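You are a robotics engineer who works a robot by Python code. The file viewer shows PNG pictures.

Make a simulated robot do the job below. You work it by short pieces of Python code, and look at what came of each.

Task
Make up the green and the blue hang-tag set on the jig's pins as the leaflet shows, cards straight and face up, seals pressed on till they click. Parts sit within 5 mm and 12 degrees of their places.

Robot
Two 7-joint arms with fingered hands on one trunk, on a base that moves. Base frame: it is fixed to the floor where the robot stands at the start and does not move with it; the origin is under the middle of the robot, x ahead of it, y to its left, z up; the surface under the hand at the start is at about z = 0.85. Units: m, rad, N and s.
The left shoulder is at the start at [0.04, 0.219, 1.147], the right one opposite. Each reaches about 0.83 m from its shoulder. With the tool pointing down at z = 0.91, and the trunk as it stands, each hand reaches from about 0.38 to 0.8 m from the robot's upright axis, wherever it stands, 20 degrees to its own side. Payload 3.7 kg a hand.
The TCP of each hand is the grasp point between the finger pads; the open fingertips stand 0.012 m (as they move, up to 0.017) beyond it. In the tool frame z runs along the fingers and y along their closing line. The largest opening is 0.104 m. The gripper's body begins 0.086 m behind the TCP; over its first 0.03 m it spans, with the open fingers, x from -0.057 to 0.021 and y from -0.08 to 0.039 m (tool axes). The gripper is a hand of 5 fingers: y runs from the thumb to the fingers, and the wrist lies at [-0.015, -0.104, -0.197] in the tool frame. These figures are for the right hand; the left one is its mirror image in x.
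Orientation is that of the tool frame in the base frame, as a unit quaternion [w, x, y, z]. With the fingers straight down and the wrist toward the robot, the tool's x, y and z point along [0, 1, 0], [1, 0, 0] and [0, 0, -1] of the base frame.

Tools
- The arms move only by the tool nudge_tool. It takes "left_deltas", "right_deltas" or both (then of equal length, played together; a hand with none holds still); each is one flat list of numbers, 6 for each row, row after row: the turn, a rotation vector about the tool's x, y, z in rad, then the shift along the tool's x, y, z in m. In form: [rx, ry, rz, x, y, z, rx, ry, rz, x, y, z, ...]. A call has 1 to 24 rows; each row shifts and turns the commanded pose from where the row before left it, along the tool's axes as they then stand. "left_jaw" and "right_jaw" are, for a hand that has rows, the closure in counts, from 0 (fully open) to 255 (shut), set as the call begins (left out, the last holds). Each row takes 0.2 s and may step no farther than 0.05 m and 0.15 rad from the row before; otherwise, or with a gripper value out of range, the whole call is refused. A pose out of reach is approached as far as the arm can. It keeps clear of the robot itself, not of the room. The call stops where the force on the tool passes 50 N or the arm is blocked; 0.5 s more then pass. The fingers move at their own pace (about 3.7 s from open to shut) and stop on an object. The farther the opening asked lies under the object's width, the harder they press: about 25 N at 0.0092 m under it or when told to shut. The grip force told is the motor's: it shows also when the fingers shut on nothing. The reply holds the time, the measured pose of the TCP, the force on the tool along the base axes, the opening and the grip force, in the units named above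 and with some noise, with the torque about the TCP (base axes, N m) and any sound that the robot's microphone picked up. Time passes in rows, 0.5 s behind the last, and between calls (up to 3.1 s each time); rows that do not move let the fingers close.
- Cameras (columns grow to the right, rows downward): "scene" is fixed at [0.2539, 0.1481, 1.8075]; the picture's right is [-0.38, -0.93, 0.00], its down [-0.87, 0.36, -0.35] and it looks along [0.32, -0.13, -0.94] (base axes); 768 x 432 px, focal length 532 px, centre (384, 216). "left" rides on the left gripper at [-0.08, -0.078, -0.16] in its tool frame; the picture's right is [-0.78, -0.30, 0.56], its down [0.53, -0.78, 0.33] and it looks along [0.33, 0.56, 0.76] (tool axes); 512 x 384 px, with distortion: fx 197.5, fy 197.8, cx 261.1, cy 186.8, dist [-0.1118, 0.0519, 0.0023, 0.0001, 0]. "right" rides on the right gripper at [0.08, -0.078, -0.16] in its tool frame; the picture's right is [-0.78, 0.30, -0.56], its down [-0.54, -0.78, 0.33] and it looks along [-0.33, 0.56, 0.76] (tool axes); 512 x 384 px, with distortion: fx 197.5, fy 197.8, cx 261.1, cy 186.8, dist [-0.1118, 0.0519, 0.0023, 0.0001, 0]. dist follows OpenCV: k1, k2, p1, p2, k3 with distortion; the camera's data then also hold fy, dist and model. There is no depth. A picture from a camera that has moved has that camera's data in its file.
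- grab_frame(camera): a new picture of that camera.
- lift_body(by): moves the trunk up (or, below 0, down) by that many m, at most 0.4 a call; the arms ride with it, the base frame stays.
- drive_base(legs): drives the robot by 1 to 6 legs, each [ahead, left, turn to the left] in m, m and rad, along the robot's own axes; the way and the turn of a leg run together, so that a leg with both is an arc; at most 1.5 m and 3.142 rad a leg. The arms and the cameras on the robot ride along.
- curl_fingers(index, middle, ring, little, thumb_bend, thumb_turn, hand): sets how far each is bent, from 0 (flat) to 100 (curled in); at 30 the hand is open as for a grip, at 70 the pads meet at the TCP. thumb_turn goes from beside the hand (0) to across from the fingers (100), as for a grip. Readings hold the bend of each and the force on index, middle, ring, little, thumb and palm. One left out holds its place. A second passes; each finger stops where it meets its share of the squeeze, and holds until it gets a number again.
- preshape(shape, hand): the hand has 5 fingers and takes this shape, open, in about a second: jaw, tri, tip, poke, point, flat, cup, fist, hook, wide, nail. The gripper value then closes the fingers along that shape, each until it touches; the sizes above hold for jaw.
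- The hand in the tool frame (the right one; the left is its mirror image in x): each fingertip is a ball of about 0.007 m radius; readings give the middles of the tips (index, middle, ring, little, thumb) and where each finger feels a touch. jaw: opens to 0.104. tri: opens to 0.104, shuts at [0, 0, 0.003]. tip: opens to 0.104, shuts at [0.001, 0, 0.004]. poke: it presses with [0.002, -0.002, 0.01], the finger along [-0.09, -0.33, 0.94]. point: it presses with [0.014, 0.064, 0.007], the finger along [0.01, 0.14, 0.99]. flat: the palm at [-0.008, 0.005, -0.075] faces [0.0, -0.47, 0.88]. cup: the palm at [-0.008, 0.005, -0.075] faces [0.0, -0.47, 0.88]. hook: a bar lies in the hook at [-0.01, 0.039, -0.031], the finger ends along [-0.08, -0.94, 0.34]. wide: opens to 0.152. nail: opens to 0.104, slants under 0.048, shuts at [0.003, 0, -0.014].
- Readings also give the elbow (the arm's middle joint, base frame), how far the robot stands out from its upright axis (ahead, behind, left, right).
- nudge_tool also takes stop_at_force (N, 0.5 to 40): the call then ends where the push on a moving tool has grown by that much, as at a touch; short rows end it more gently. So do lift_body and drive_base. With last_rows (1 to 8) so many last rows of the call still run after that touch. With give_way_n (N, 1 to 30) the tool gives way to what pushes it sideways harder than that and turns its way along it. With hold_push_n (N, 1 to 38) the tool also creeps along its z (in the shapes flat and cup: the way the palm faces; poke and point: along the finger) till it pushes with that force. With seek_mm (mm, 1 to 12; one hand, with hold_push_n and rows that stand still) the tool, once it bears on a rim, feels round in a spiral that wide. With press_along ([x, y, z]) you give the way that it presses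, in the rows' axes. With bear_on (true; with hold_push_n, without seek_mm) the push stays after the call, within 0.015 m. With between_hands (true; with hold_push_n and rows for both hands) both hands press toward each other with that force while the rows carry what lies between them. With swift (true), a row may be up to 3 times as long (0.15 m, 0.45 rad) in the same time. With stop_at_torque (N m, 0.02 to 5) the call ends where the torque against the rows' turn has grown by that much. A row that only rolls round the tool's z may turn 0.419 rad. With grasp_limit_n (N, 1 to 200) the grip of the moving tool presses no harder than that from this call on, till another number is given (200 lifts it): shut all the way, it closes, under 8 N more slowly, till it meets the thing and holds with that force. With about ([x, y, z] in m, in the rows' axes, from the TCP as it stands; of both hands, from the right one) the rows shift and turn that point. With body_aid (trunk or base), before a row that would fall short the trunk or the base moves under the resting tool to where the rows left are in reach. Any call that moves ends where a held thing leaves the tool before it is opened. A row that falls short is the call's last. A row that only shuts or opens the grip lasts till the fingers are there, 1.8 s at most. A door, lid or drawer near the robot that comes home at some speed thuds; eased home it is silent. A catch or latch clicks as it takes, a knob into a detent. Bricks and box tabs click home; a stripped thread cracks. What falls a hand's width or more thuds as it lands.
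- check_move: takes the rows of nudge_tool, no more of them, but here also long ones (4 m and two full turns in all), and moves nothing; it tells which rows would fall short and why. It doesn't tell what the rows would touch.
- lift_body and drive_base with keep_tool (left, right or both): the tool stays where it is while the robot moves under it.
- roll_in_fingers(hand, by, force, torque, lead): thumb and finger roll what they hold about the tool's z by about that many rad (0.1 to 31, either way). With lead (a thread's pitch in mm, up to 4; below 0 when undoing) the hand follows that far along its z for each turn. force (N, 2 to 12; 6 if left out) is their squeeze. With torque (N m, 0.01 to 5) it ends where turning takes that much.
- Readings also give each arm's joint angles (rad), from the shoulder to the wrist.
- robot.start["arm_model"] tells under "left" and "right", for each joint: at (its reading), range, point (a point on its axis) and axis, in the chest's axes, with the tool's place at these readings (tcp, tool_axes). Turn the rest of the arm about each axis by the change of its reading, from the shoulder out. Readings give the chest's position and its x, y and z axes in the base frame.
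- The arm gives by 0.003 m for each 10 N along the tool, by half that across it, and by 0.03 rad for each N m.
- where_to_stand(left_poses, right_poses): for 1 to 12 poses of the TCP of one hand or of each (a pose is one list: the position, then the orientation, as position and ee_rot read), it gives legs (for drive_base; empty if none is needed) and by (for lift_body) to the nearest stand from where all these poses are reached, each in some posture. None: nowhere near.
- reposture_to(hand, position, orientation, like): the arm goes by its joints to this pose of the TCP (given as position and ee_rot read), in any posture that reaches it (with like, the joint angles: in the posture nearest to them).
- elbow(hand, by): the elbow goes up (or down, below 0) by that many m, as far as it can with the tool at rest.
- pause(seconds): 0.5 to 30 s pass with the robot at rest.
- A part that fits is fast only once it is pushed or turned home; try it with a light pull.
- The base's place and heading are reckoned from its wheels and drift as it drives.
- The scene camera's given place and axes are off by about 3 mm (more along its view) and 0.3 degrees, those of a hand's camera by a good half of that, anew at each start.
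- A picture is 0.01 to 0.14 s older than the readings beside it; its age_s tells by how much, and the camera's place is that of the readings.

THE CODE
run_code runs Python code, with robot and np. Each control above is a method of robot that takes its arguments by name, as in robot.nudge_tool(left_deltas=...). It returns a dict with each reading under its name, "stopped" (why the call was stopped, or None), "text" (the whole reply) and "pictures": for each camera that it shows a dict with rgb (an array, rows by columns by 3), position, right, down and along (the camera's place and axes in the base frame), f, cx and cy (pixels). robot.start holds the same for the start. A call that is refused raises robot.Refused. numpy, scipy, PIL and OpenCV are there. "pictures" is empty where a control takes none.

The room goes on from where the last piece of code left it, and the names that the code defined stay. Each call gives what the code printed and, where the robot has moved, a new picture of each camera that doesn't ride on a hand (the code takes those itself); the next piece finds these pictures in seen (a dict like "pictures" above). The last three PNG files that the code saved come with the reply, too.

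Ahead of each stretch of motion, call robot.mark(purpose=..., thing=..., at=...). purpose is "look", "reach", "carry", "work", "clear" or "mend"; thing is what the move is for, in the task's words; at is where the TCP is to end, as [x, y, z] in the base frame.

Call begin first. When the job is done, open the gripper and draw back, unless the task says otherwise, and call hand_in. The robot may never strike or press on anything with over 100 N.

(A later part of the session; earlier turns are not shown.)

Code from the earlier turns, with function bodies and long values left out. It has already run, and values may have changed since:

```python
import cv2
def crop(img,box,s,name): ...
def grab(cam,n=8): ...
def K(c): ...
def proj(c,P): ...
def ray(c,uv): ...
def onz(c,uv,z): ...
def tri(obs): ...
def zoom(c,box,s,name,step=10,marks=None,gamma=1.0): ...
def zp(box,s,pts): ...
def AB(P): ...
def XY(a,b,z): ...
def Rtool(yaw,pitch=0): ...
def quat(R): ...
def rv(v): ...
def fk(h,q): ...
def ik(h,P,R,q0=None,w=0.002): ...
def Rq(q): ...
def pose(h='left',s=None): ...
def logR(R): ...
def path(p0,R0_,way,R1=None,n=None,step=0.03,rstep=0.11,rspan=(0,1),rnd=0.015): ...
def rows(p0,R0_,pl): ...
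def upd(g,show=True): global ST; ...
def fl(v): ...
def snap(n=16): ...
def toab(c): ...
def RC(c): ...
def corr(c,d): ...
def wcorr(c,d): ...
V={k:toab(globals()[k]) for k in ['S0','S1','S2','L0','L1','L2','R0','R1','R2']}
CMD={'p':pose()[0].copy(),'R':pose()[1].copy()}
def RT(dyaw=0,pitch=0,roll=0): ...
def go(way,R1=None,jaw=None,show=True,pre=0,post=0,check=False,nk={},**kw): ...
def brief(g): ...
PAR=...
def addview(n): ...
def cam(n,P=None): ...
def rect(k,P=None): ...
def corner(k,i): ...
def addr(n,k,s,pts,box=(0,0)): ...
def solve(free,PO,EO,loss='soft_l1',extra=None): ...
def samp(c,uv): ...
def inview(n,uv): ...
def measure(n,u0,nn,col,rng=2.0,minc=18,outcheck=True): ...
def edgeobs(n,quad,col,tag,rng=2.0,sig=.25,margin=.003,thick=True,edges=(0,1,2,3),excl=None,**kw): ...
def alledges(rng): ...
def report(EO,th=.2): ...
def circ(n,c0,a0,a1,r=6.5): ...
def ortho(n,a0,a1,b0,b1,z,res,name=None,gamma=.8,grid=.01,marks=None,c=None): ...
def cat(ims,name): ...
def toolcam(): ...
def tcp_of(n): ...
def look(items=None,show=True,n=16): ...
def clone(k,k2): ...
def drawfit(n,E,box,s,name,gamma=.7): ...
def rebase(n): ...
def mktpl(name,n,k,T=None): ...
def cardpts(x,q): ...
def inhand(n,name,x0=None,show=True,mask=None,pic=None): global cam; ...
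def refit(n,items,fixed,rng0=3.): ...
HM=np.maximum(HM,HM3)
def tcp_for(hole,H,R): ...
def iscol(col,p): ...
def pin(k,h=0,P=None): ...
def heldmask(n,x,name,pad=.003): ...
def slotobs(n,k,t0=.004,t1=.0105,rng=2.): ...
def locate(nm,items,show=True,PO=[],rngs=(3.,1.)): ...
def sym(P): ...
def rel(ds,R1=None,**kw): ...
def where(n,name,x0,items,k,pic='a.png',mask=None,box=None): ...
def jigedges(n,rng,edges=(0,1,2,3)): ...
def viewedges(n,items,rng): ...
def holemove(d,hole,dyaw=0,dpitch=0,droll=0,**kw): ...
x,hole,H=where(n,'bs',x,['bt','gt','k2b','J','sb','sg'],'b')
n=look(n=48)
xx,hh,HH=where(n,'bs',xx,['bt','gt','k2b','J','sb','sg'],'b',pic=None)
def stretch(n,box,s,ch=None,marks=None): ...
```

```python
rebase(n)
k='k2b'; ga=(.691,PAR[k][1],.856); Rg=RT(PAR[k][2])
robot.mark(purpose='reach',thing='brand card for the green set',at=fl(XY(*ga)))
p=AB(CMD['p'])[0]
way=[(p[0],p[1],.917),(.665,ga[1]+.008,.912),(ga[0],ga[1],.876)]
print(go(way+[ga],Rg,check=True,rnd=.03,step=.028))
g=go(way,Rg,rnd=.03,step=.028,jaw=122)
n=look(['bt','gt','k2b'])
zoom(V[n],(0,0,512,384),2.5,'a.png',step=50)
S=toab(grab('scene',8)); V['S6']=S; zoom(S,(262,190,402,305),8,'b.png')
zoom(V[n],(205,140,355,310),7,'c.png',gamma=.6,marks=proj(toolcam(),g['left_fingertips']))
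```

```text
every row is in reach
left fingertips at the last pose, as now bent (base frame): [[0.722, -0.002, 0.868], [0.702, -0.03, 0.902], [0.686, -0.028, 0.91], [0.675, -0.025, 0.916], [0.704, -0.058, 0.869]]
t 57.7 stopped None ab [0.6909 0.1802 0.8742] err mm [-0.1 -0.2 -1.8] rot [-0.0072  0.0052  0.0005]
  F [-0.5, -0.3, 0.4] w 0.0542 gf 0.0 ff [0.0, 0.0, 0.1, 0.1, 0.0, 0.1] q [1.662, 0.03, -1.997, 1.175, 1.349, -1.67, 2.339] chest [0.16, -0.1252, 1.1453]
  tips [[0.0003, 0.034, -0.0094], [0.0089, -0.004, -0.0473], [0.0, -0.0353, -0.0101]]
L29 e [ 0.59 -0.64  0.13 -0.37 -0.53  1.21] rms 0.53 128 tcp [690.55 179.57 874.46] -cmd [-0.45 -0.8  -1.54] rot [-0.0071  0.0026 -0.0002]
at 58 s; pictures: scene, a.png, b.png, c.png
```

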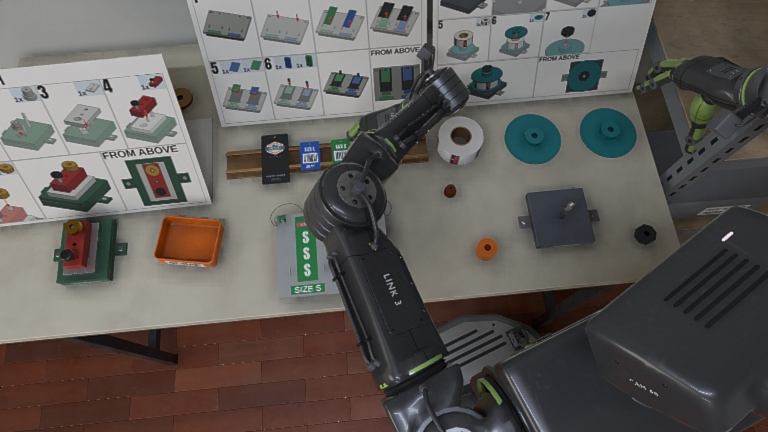

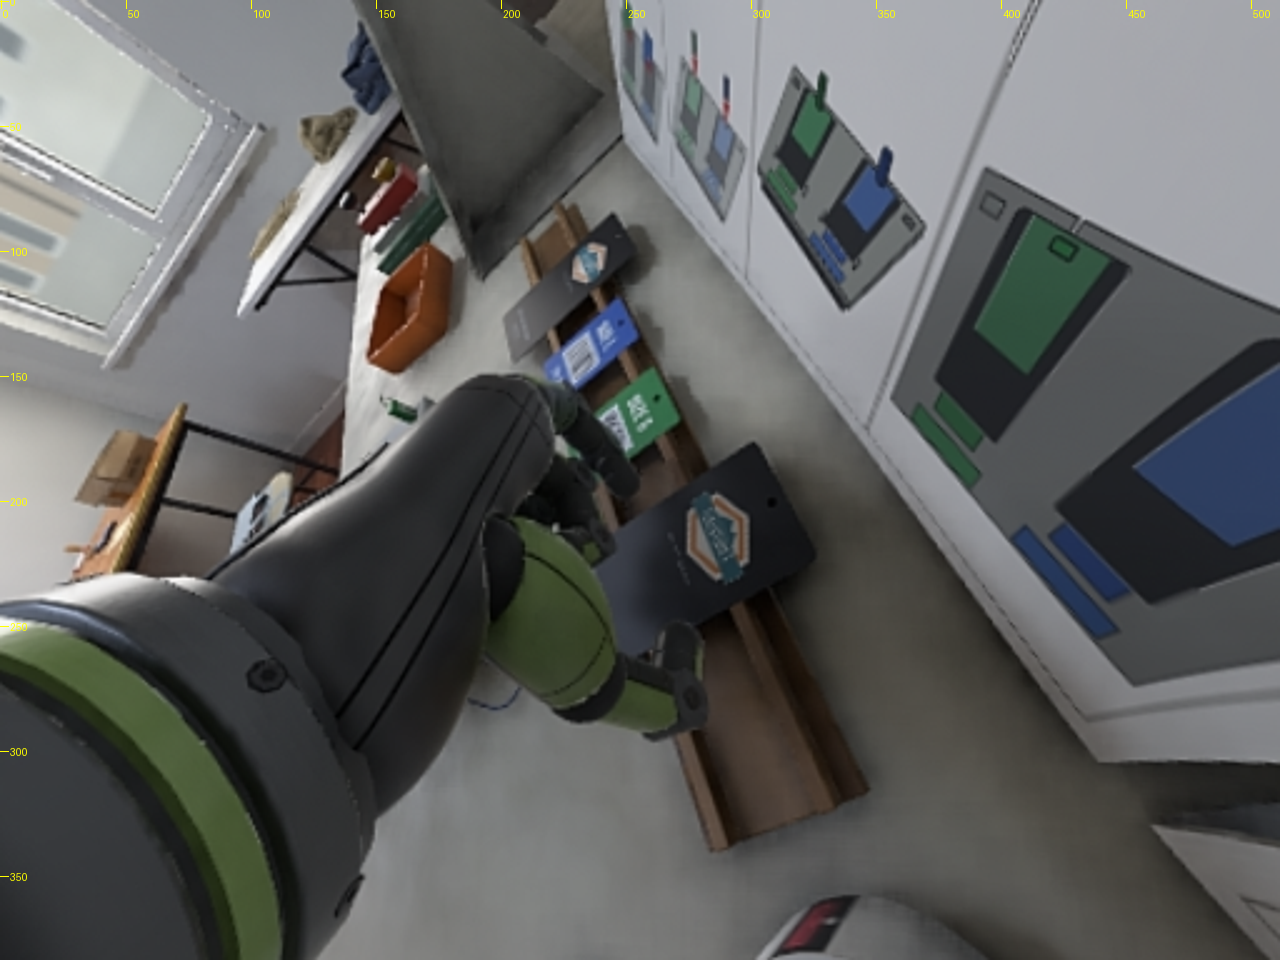

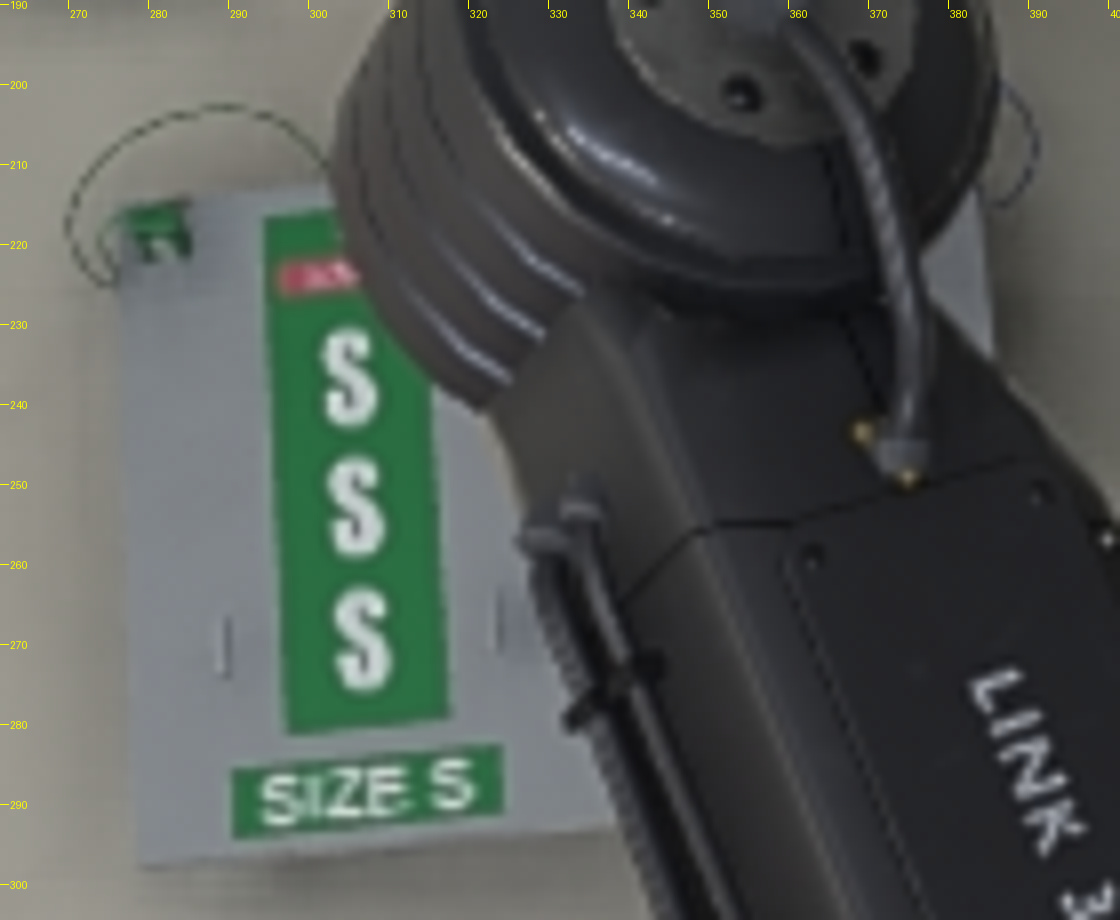

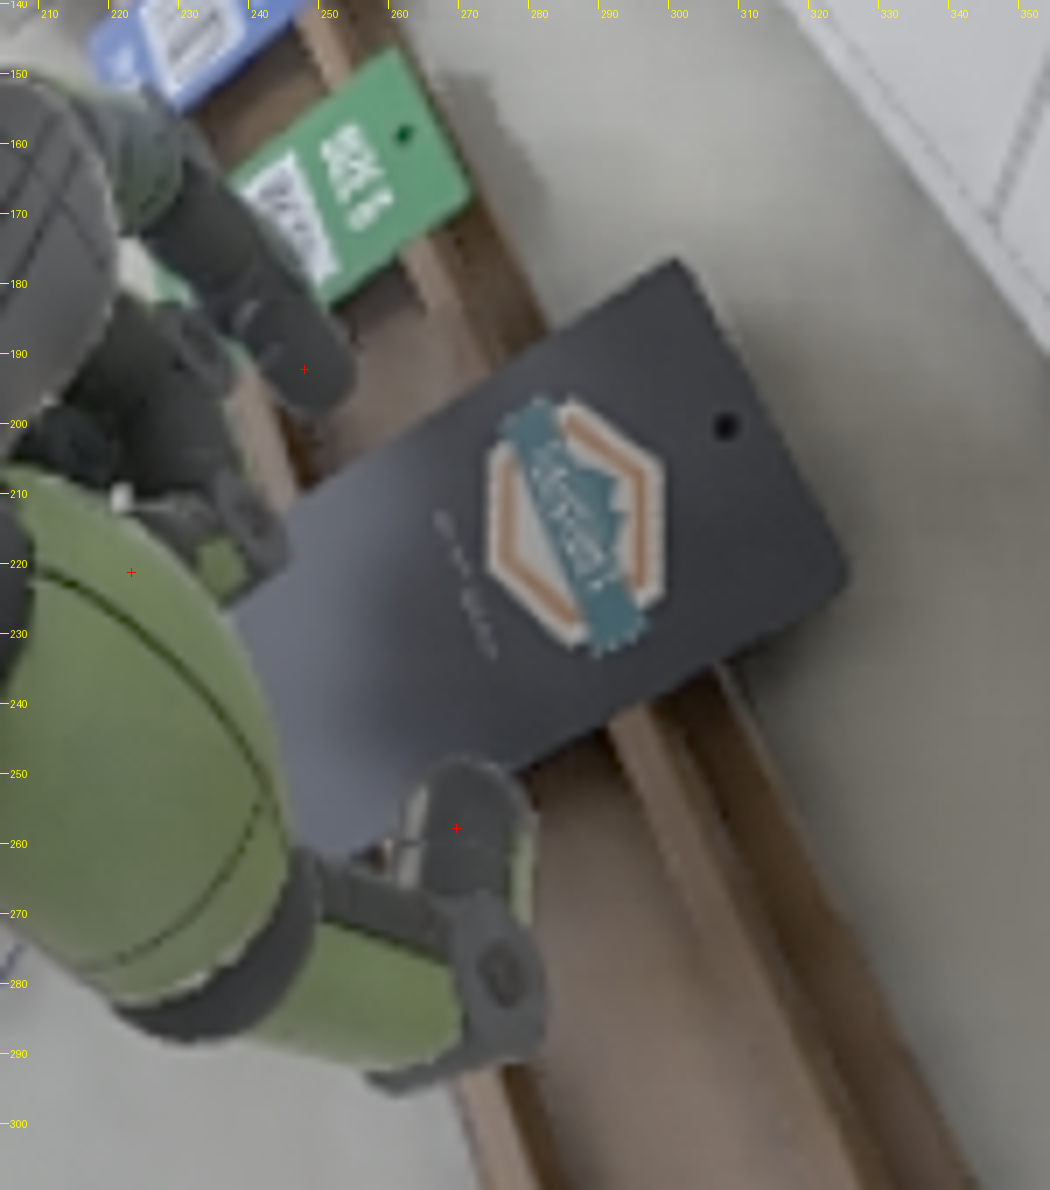

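```python
HM4=np.zeros((384,512),np.uint8)
cv2.fillPoly(HM4,[np.array([(0,236),(80,224),(150,170),(190,144),(230,148),(259,188),(259,203),(246,205),(249,222),(241,229),(250,258),(256,256),(257,238),(279,238),(288,270),(286,296),(230,298),(196,275),(160,330),(140,384),(0,384)])],1)
HM=np.maximum(HM,HM4)
V[n]['HM']=HM4; mktpl('k',n,'k2b'); V[n].pop('HM')
p,R=tcp_of(n); d=np.array([.691,PAR['k2b'][1]+.0002,.8587])-p; print(d)
g=rel([[d[0],d[1],-.006],[0,0,d[2]+.006]],n=4,nk=dict(stop_at_force=3))
n=look(['bt','gt','k2b'])
zoom(V[n],(205,140,355,310),7,'a.png',gamma=.6)
xx,hh=inhand(n,'k',x0=[-.002,0,.006,0,0,0],mask=HM4,pic='b.png')
```

```text
[ 0.0004  0.001  -0.0158]
t 58.9 stopped None ab [0.6908 0.1815 0.8567] err mm [-0.6  0.1 -3.5] rot [-0.0076  0.0033  0.0025]
  F [0.5, 0.5, -0.2] w 0.0542 gf 0.0 ff [0.1, 0.0, 0.1, 0.1, 0.1, 0.0] q [1.63, 0.024, -2.007, 1.157, 1.328, -1.649, 2.344] chest [0.16, -0.1251, 1.1453]
  tips [[0.0003, 0.034, -0.0094], [0.0089, -0.004, -0.0473], [0.0, -0.0353, -0.0101]]
L30 e [ 0.38 -0.71  0.04 -0.75  0.2   0.71] rms 0.45 126 tcp [691.01 180.61 858.39] -cmd [-0.44 -0.75 -1.85] rot [-0.0058  0.0029 -0.001 ]
k in hand mm [-1.7  -0.18  6.44] roll,pitch(far down+),yaw deg [-0.2  0.   0.1] sd [0.07 0.12 0.17] [0.2 0.2 0.1] hole tool [-46.53  -0.12  -6.41] px [301.5395 196.0837] photo rms 4.7 [34, 17, 19]
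at 59 s; pictures: scene, a.png, b.png
```

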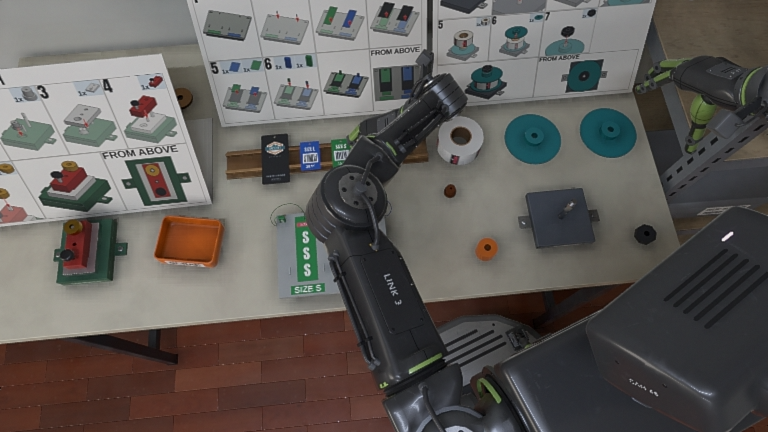

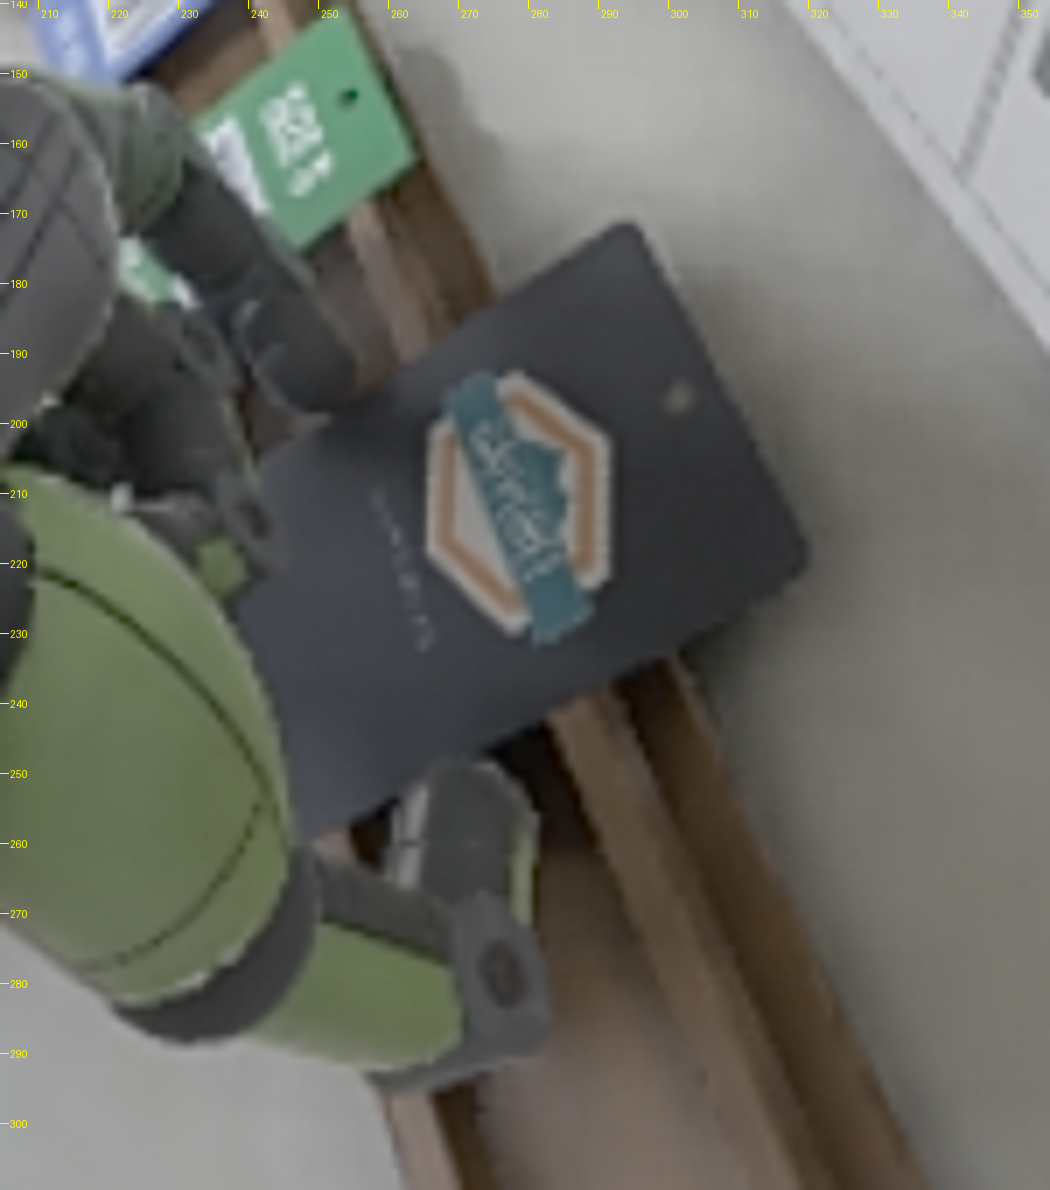

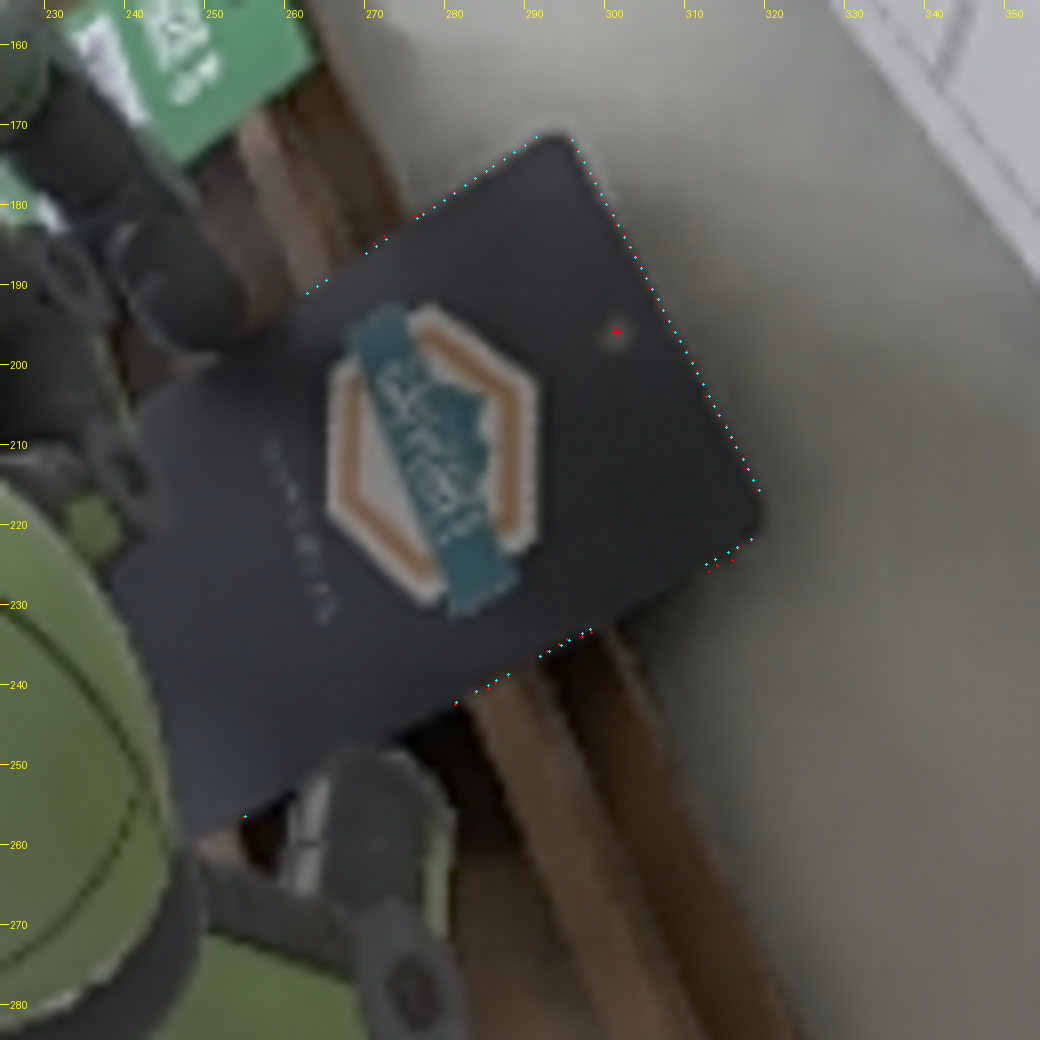

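```python
g=rel([[0,0,-.0022]],n=3,post=2,jaw=255,nk=dict(grasp_limit_n=3))
n=look(['bt','gt','k2b'])
x,hole=inhand(n,'k',x0=[-.002,0,.008,0,0,0],mask=HM4,pic='b.png')
```

```text
t 60.5 stopped None ab [0.6909 0.1817 0.8567] err mm [-0.6  0.4 -1.3] rot [-0.0039  0.0006  0.0005]
  F [-1.0, -0.4, 4.1] w 0.0478 gf 2.3 ff [2.5, 0.1, 0.0, 0.0, 5.1, 0.0] q [1.628, 0.026, -2.005, 1.157, 1.328, -1.648, 2.342] chest [0.1597, -0.1252, 1.1453]
  tips [[-0.0019, 0.0313, -0.0141], [0.0092, -0.0033, -0.0533], [-0.0005, -0.0319, -0.0141]]
  >> left_mean force: [-0.21, -0.17, 1.98]
  >> left_touch: [[0.0036, 0.0265, -0.007], -, -, -, [-0.0021, -0.0273, -0.0069]]
  >> right_mean force: [0.12, -0.23, -0.08]
L31 e [ 0.15  0.46 -0.62 -3.42  0.01 -3.45] rms 0.83 131 tcp [690.56 180.08 858.7 ] -cmd [-0.89 -1.28  0.66] rot [-0.0044  0.0039  0.0037]
k in hand mm [-1.12 -0.25  6.93] roll,pitch(far down+),yaw deg [0.6 0.1 0.9] sd [0.07 0.12 0.17] [0.2 0.2 0.1] hole tool [-47.1    0.53  -6.86] px [301.5857 194.9745] photo rms 4.7 [35, 14, 21]
at 61 s; pictures: scene, b.png
```

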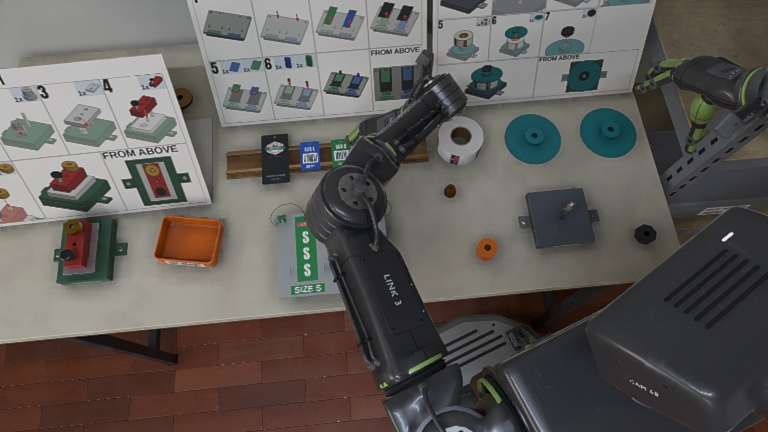

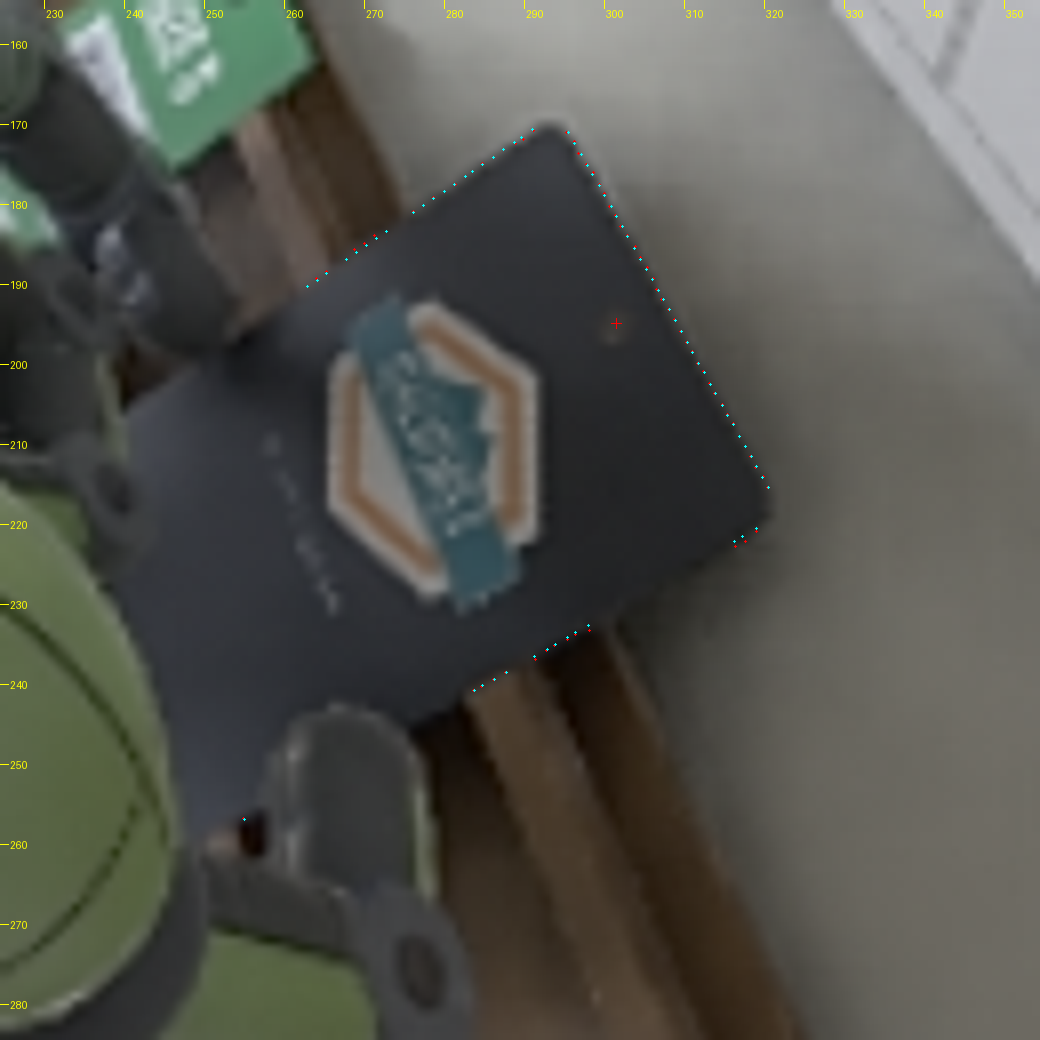

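```python
robot.mark(purpose='carry',thing='brand card for the green set',at=fl(XY(pin('g')[0]-.047,pin('g')[1],.877)))
g=rel([[0,0,.018]],n=4)
n=look(['bt','gt','k1b'])
x,hole=inhand(n,'k',x0=x,mask=HM4,pic='b.png')
```

```text
t 61.7 stopped stopped in row 4 (left hand): the held thing left the tool; the commanded pose is now the measured one ab [0.6919 0.1805 0.8751] err mm [ 0.4 -0.9 -0.9] rot [-0.0056  0.0029  0.0005]
  F [-0.5, -1.3, 0.0] w 0.0391 gf 0.1 ff [0.0, 0.0, 0.0, 0.0, 0.0, 0.0] q [1.67, 0.028, -2.007, 1.175, 1.361, -1.662, 2.339] chest [0.16, -0.1252, 1.145]
  tips [[-0.0012, 0.0251, -0.0141], [0.0092, -0.004, -0.0502], [-0.0011, -0.0263, -0.0148]]
  >> stopped in row 4 (left hand): the held thing left the tool; the commanded pose is now the measured one
L32 e [-0.93 -0.15 -0.3  -1.19  2.21  0.03] rms 0.57 132 tcp [690.84 180.97 874.51] -cmd [-1.03  0.5  -0.59] rot [-0.0013  0.0019 -0.001 ]
k in hand mm [ -2.59   2.87 -10.89] roll,pitch(far down+),yaw deg [-0.5 -1.1  1.4] sd [0.08 0.12 0.19] [0.2 0.2 0.1] hole tool [-45.62   4.07   9.98] px [305.7696 198.1845] photo rms 6.5 [32, 16, 21]
at 63 s; pictures: scene, b.png
```

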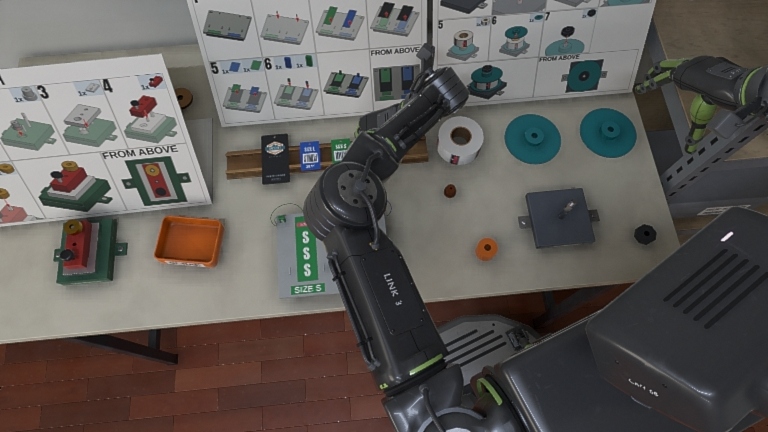

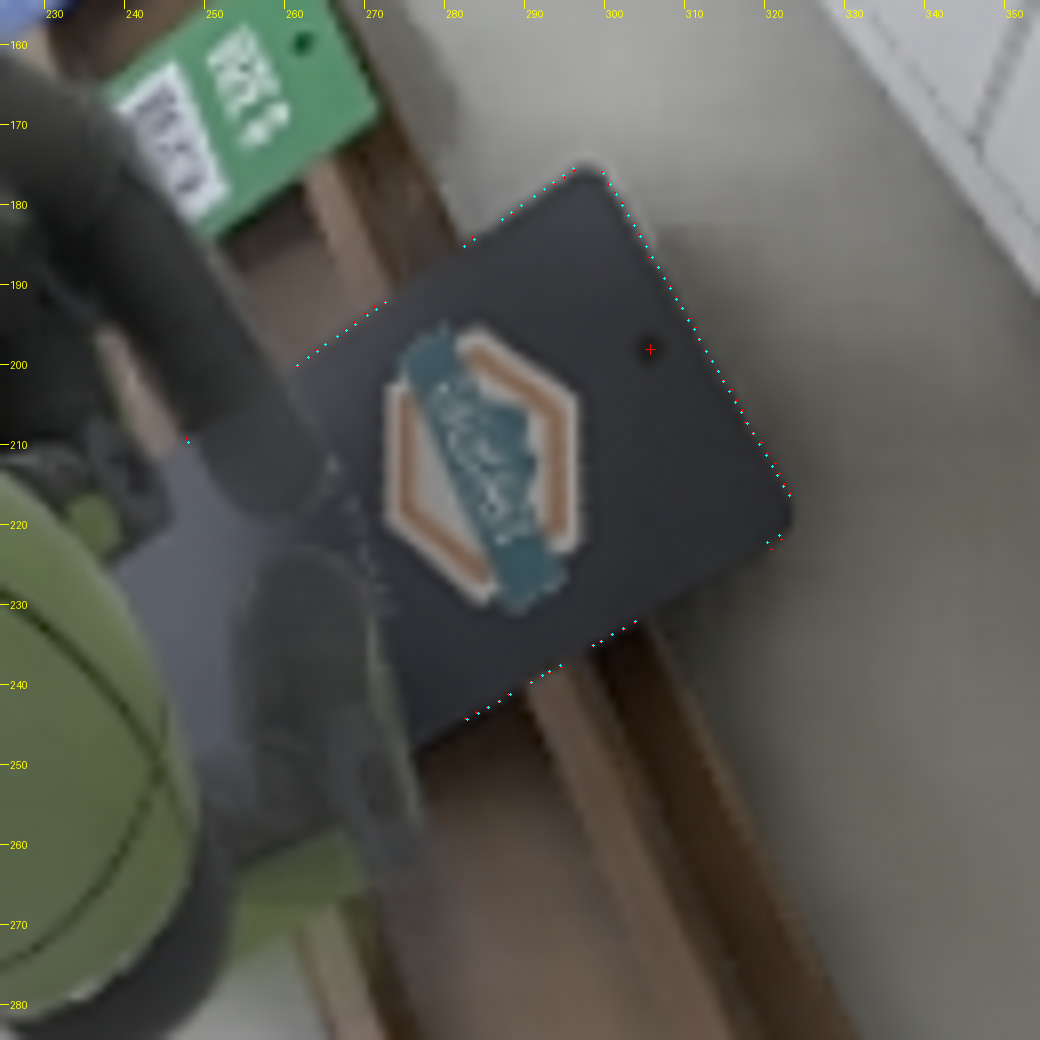

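```python
n=look(); clone('k2b','k2c'); PAR['k2c']+=[0,.003,.02]
m=HM.copy(); cv2.circle(m,(262,222),16,1,-1); V[n]['HM']=m
refit(n,['k2c'],['bt','gt','k1b']); rebase(n)
k='k2c'; Rg=RT(PAR[k][2])
robot.mark(purpose='mend',thing='brand card for the green set',at=fl(XY(.691,PAR[k][1],.8556)))
g=go([(.691,PAR[k][1]+.0005,.865)],Rg,pre=5,n=3,jaw=124,nk=dict(grasp_limit_n=200))
n=look(['bt','gt','k2c'])
xx,hh=inhand(n,'k',x0=[-.002,0,.0,0,0,0],mask=HM4,pic='b.png')
```

```text
k2c [688.45 183.46  -0.97] [0.15 0.25 3.94]
tcp [690.86 180.81 874.57]
t 65.4 stopped None ab [0.6922 0.1845 0.8646] err mm [ 1.2  0.6 -0.4] rot [ 0.0014 -0.0043  0.0034]
  F [-0.4, 0.0, -0.4] w 0.0533 gf 0.1 ff [0.0, 0.0, 0.1, 0.0, 0.0, 0.1] q [1.648, 0.03, -2.009, 1.154, 1.354, -1.649, 2.351] chest [0.16, -0.125, 1.1449]
  tips [[-0.0007, 0.0336, -0.0098], [0.0087, -0.0034, -0.0468], [0.0006, -0.0348, -0.0107]]
L34 e [-0.53 -0.53 -0.2  -0.49  1.46  1.18] rms 0.5 130 tcp [692.1  184.53 864.81] -cmd [ 1.1   0.57 -0.19] rot [ 0.0004 -0.0025  0.0035]
k in hand mm [-3.79 -0.58 -0.75] roll,pitch(far down+),yaw deg [ 0.2 -0.   0. ] sd [0.08 0.11 0.17] [0.2 0.2 0.1] hole tool [-44.44  -0.57   0.71] px [302.9245 200.0891] photo rms 3.8 [34, 14, 25]
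at 65 s; pictures: scene, b.png
```

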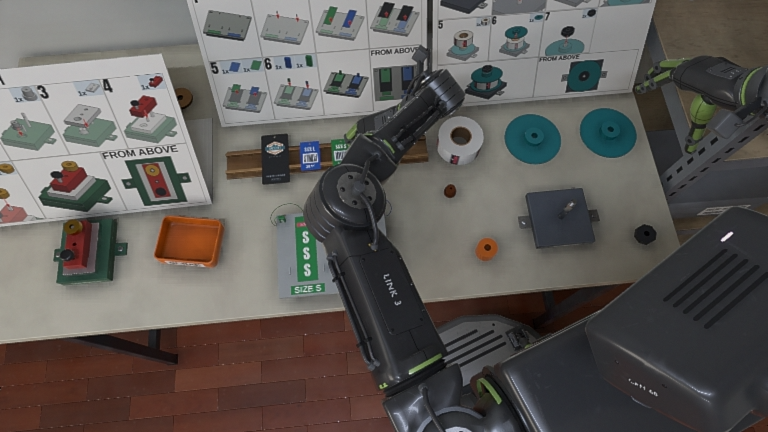

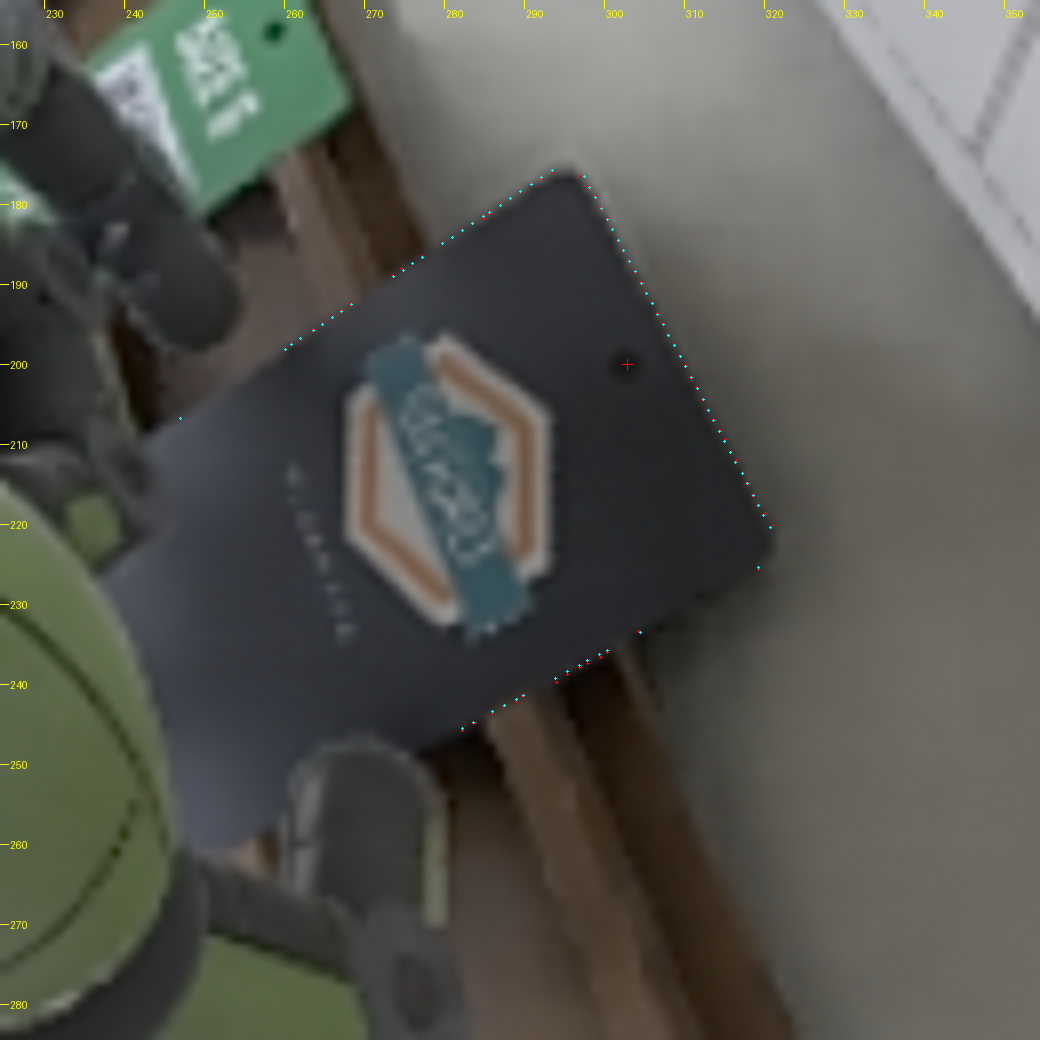

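```python
g=rel([[-.001,-.0008,-.002],[0,0,-.0074]],n=4,nk=dict(stop_at_force=3))
n=look(['bt','gt','k2c'])
xx,hh=inhand(n,'k',x0=[-.003,0,.009,0,0,0],mask=HM4,pic='b.png')
```

```text
t 66.5 stopped None ab [0.6916 0.1829 0.8547] err mm [ 1.6 -0.3 -0.9] rot [ 0.0014 -0.0043  0.0034]
  F [-0.9, -0.7, 0.7] w 0.0533 gf 0.1 ff [0.1, 0.0, 0.0, 0.0, 0.2, 0.1] q [1.63, 0.024, -2.012, 1.148, 1.344, -1.642, 2.36] chest [0.16, -0.1251, 1.145]
  tips [[-0.0007, 0.0336, -0.0098], [0.0087, -0.0034, -0.0468], [0.0006, -0.0348, -0.0107]]
L35 e [-0.13 -1.28  1.33  0.35 -0.13  1.9 ] rms 0.74 139 tcp [690.9  183.72 854.86] -cmd [ 0.9   0.56 -0.74] rot [ 0.002  -0.0036  0.0009]
k in hand mm [-2.6   0.26  8.88] roll,pitch(far down+),yaw deg [ 0.2 -0.  -0.4] sd [0.08 0.11 0.17] [0.2 0.2 0.1] hole tool [-45.63  -0.06  -8.92] px [299.4692 195.6983] photo rms 4.2 [35, 18, 20]
at 66 s; pictures: scene, b.png
```

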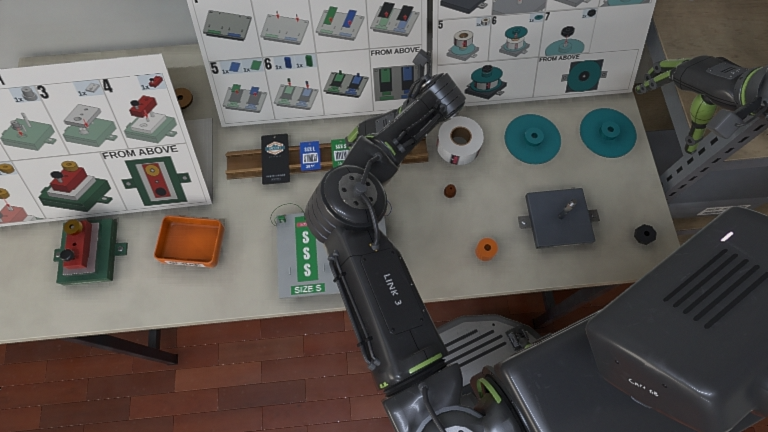

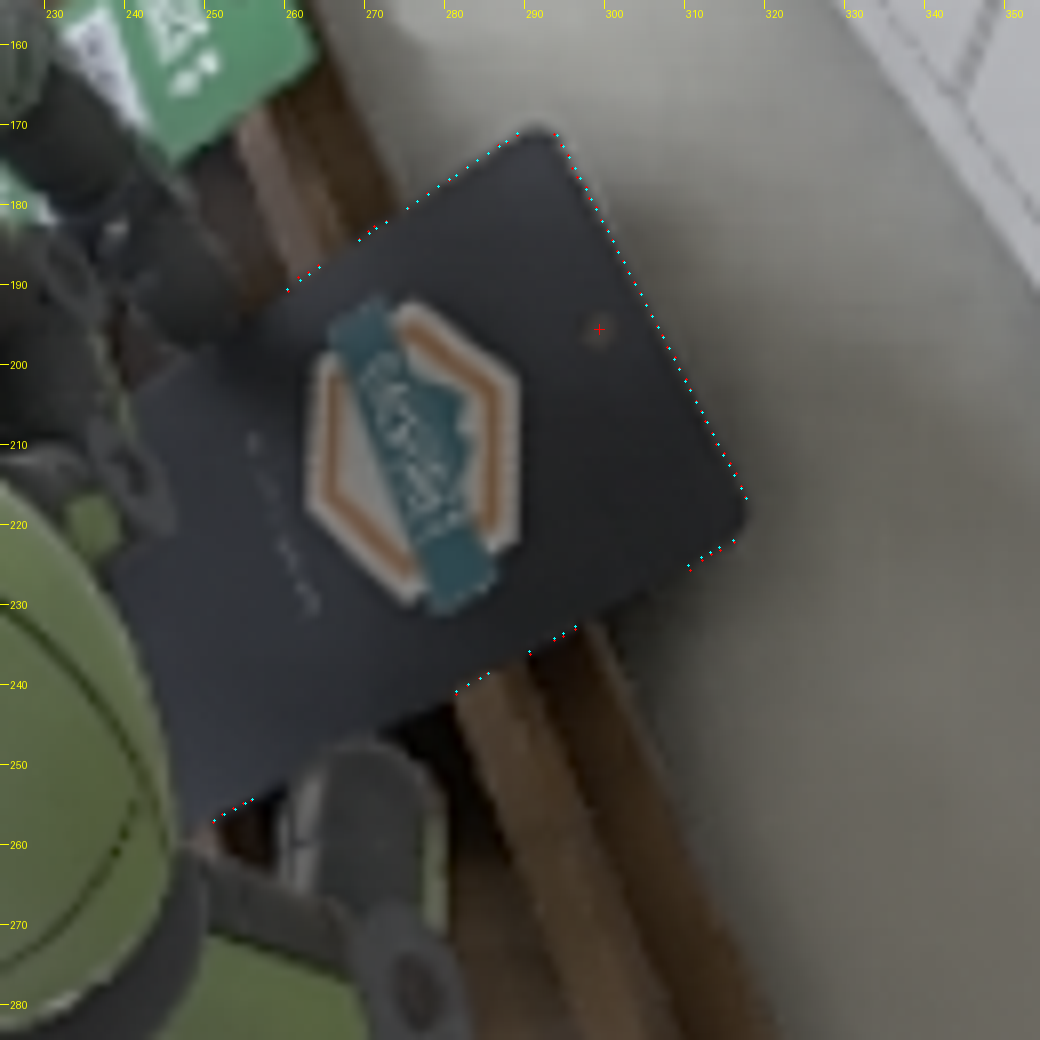

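```python
g=rel([[0,0,-.0005]],n=1,post=3,jaw=255,nk=dict(grasp_limit_n=3))
n=look(['bt','gt','k2c'],n=8)
x,hole=inhand(n,'k',x0=[-.002,0,.008,0,0,0],mask=HM4,pic='b.png')
```

```text
t 67.7 stopped None ab [0.691  0.182  0.8561] err mm [ 1.  -1.2  1. ] rot [ 0.0014 -0.0043  0.0034]
  F [0.5, -0.4, 3.2] w 0.0482 gf 2.9 ff [2.9, 0.1, 0.0, 0.1, 2.3, 0.1] q [1.632, 0.024, -2.012, 1.148, 1.344, -1.642, 2.36] chest [0.1597, -0.1252, 1.145]
  tips [[-0.0011, 0.0316, -0.0138], [0.0082, -0.0031, -0.0535], [-0.0005, -0.0309, -0.0133]]
  >> left_mean force: [-0.1, -0.03, 2.77]
  >> left_touch: [[-0.0003, 0.0268, -0.008], -, -, -, [0.0, -0.0273, -0.0079]]
  >> right_mean force: [-0.36, 0.01, -0.13]
L36 e [-1.08 -0.85  1.49 -1.17  0.15 -0.5 ] rms 0.74 139 tcp [690.55 184.02 855.86] -cmd [0.55 0.86 0.76] rot [ 0.0012 -0.0038  0.0054]
k in hand mm [-2.23  0.48  7.62] roll,pitch(far down+),yaw deg [ 0.   0.1 -0.2] sd [0.08 0.12 0.17] [0.2 0.2 0.1] hole tool [-46.    0.3  -7.5] px [300.3227 195.6361] photo rms 4.4 [34, 13, 21]
at 68 s; pictures: scene, b.png
```

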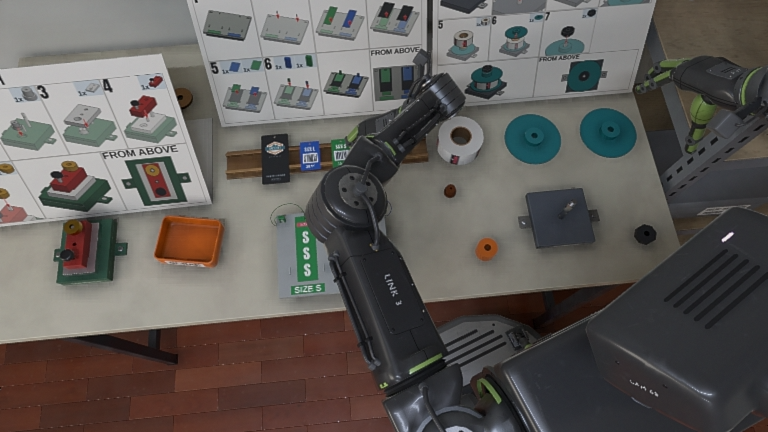

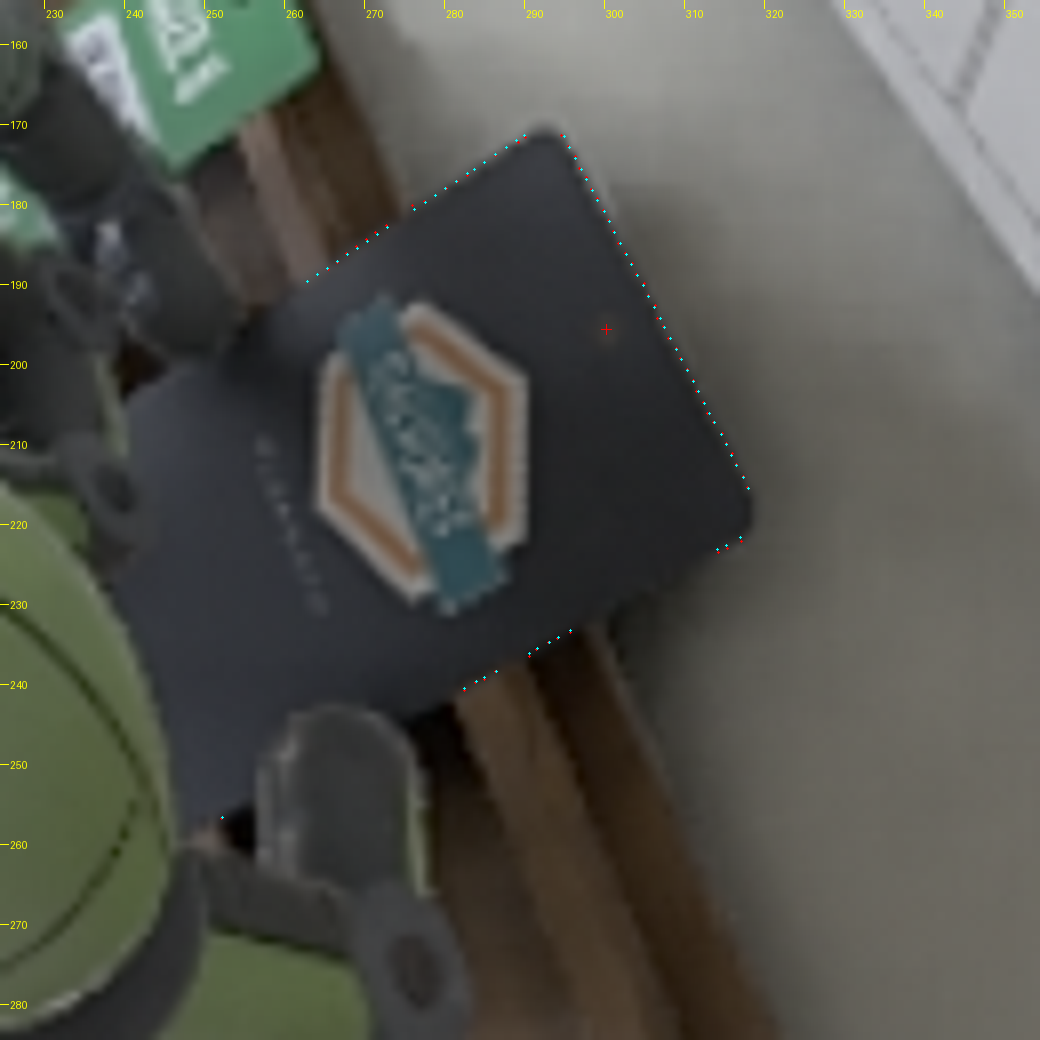

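```python
robot.mark(purpose='carry',thing='brand card for the green set',at=fl(XY(pin('g')[0]-.046,pin('g')[1],.877)))
g=rel([[0,0,.014]],n=5)
n=look(['bt','gt','k1b'],n=8)
x,hole=inhand(n,'k',x0=x,mask=HM4,pic='b.png')
```

```text
t 69.1 stopped None ab [0.6907 0.1832 0.871 ] err mm [0.7 0.1 1.9] rot [ 0.0014 -0.0043  0.0034]
  F [-0.9, -0.7, -0.7] w 0.0462 gf 3.2 ff [6.8, 0.0, 0.1, 0.0, 5.7, 0.0] q [1.655, 0.037, -1.997, 1.169, 1.353, -1.663, 2.354] chest [0.16, -0.1251, 1.145]
  tips [[-0.0013, 0.0301, -0.0129], [0.0082, -0.0031, -0.0535], [-0.0012, -0.0304, -0.0139]]
  >> left_touch: [[0.0011, 0.0276, -0.007], -, -, -, [-0.0043, -0.0279, -0.0081]]
L37 e [ 0.12 -0.11 -0.32 -0.99  0.02  0.07] rms 0.56 138 tcp [690.17 183.24 869.58] -cmd [0.17 0.08 0.48] rot [ 0.0017 -0.0039  0.0044]
k in hand mm [-1.61  0.14  6.78] roll,pitch(far down+),yaw deg [-0.5 -1.6  1.2] sd [0.08 0.12 0.17] [0.2 0.2 0.1] hole tool [-46.59   1.17  -8.16] px [300.182  194.2286] photo rms 5.0 [34, 23, 14]
at 69 s; pictures: scene, b.png
```

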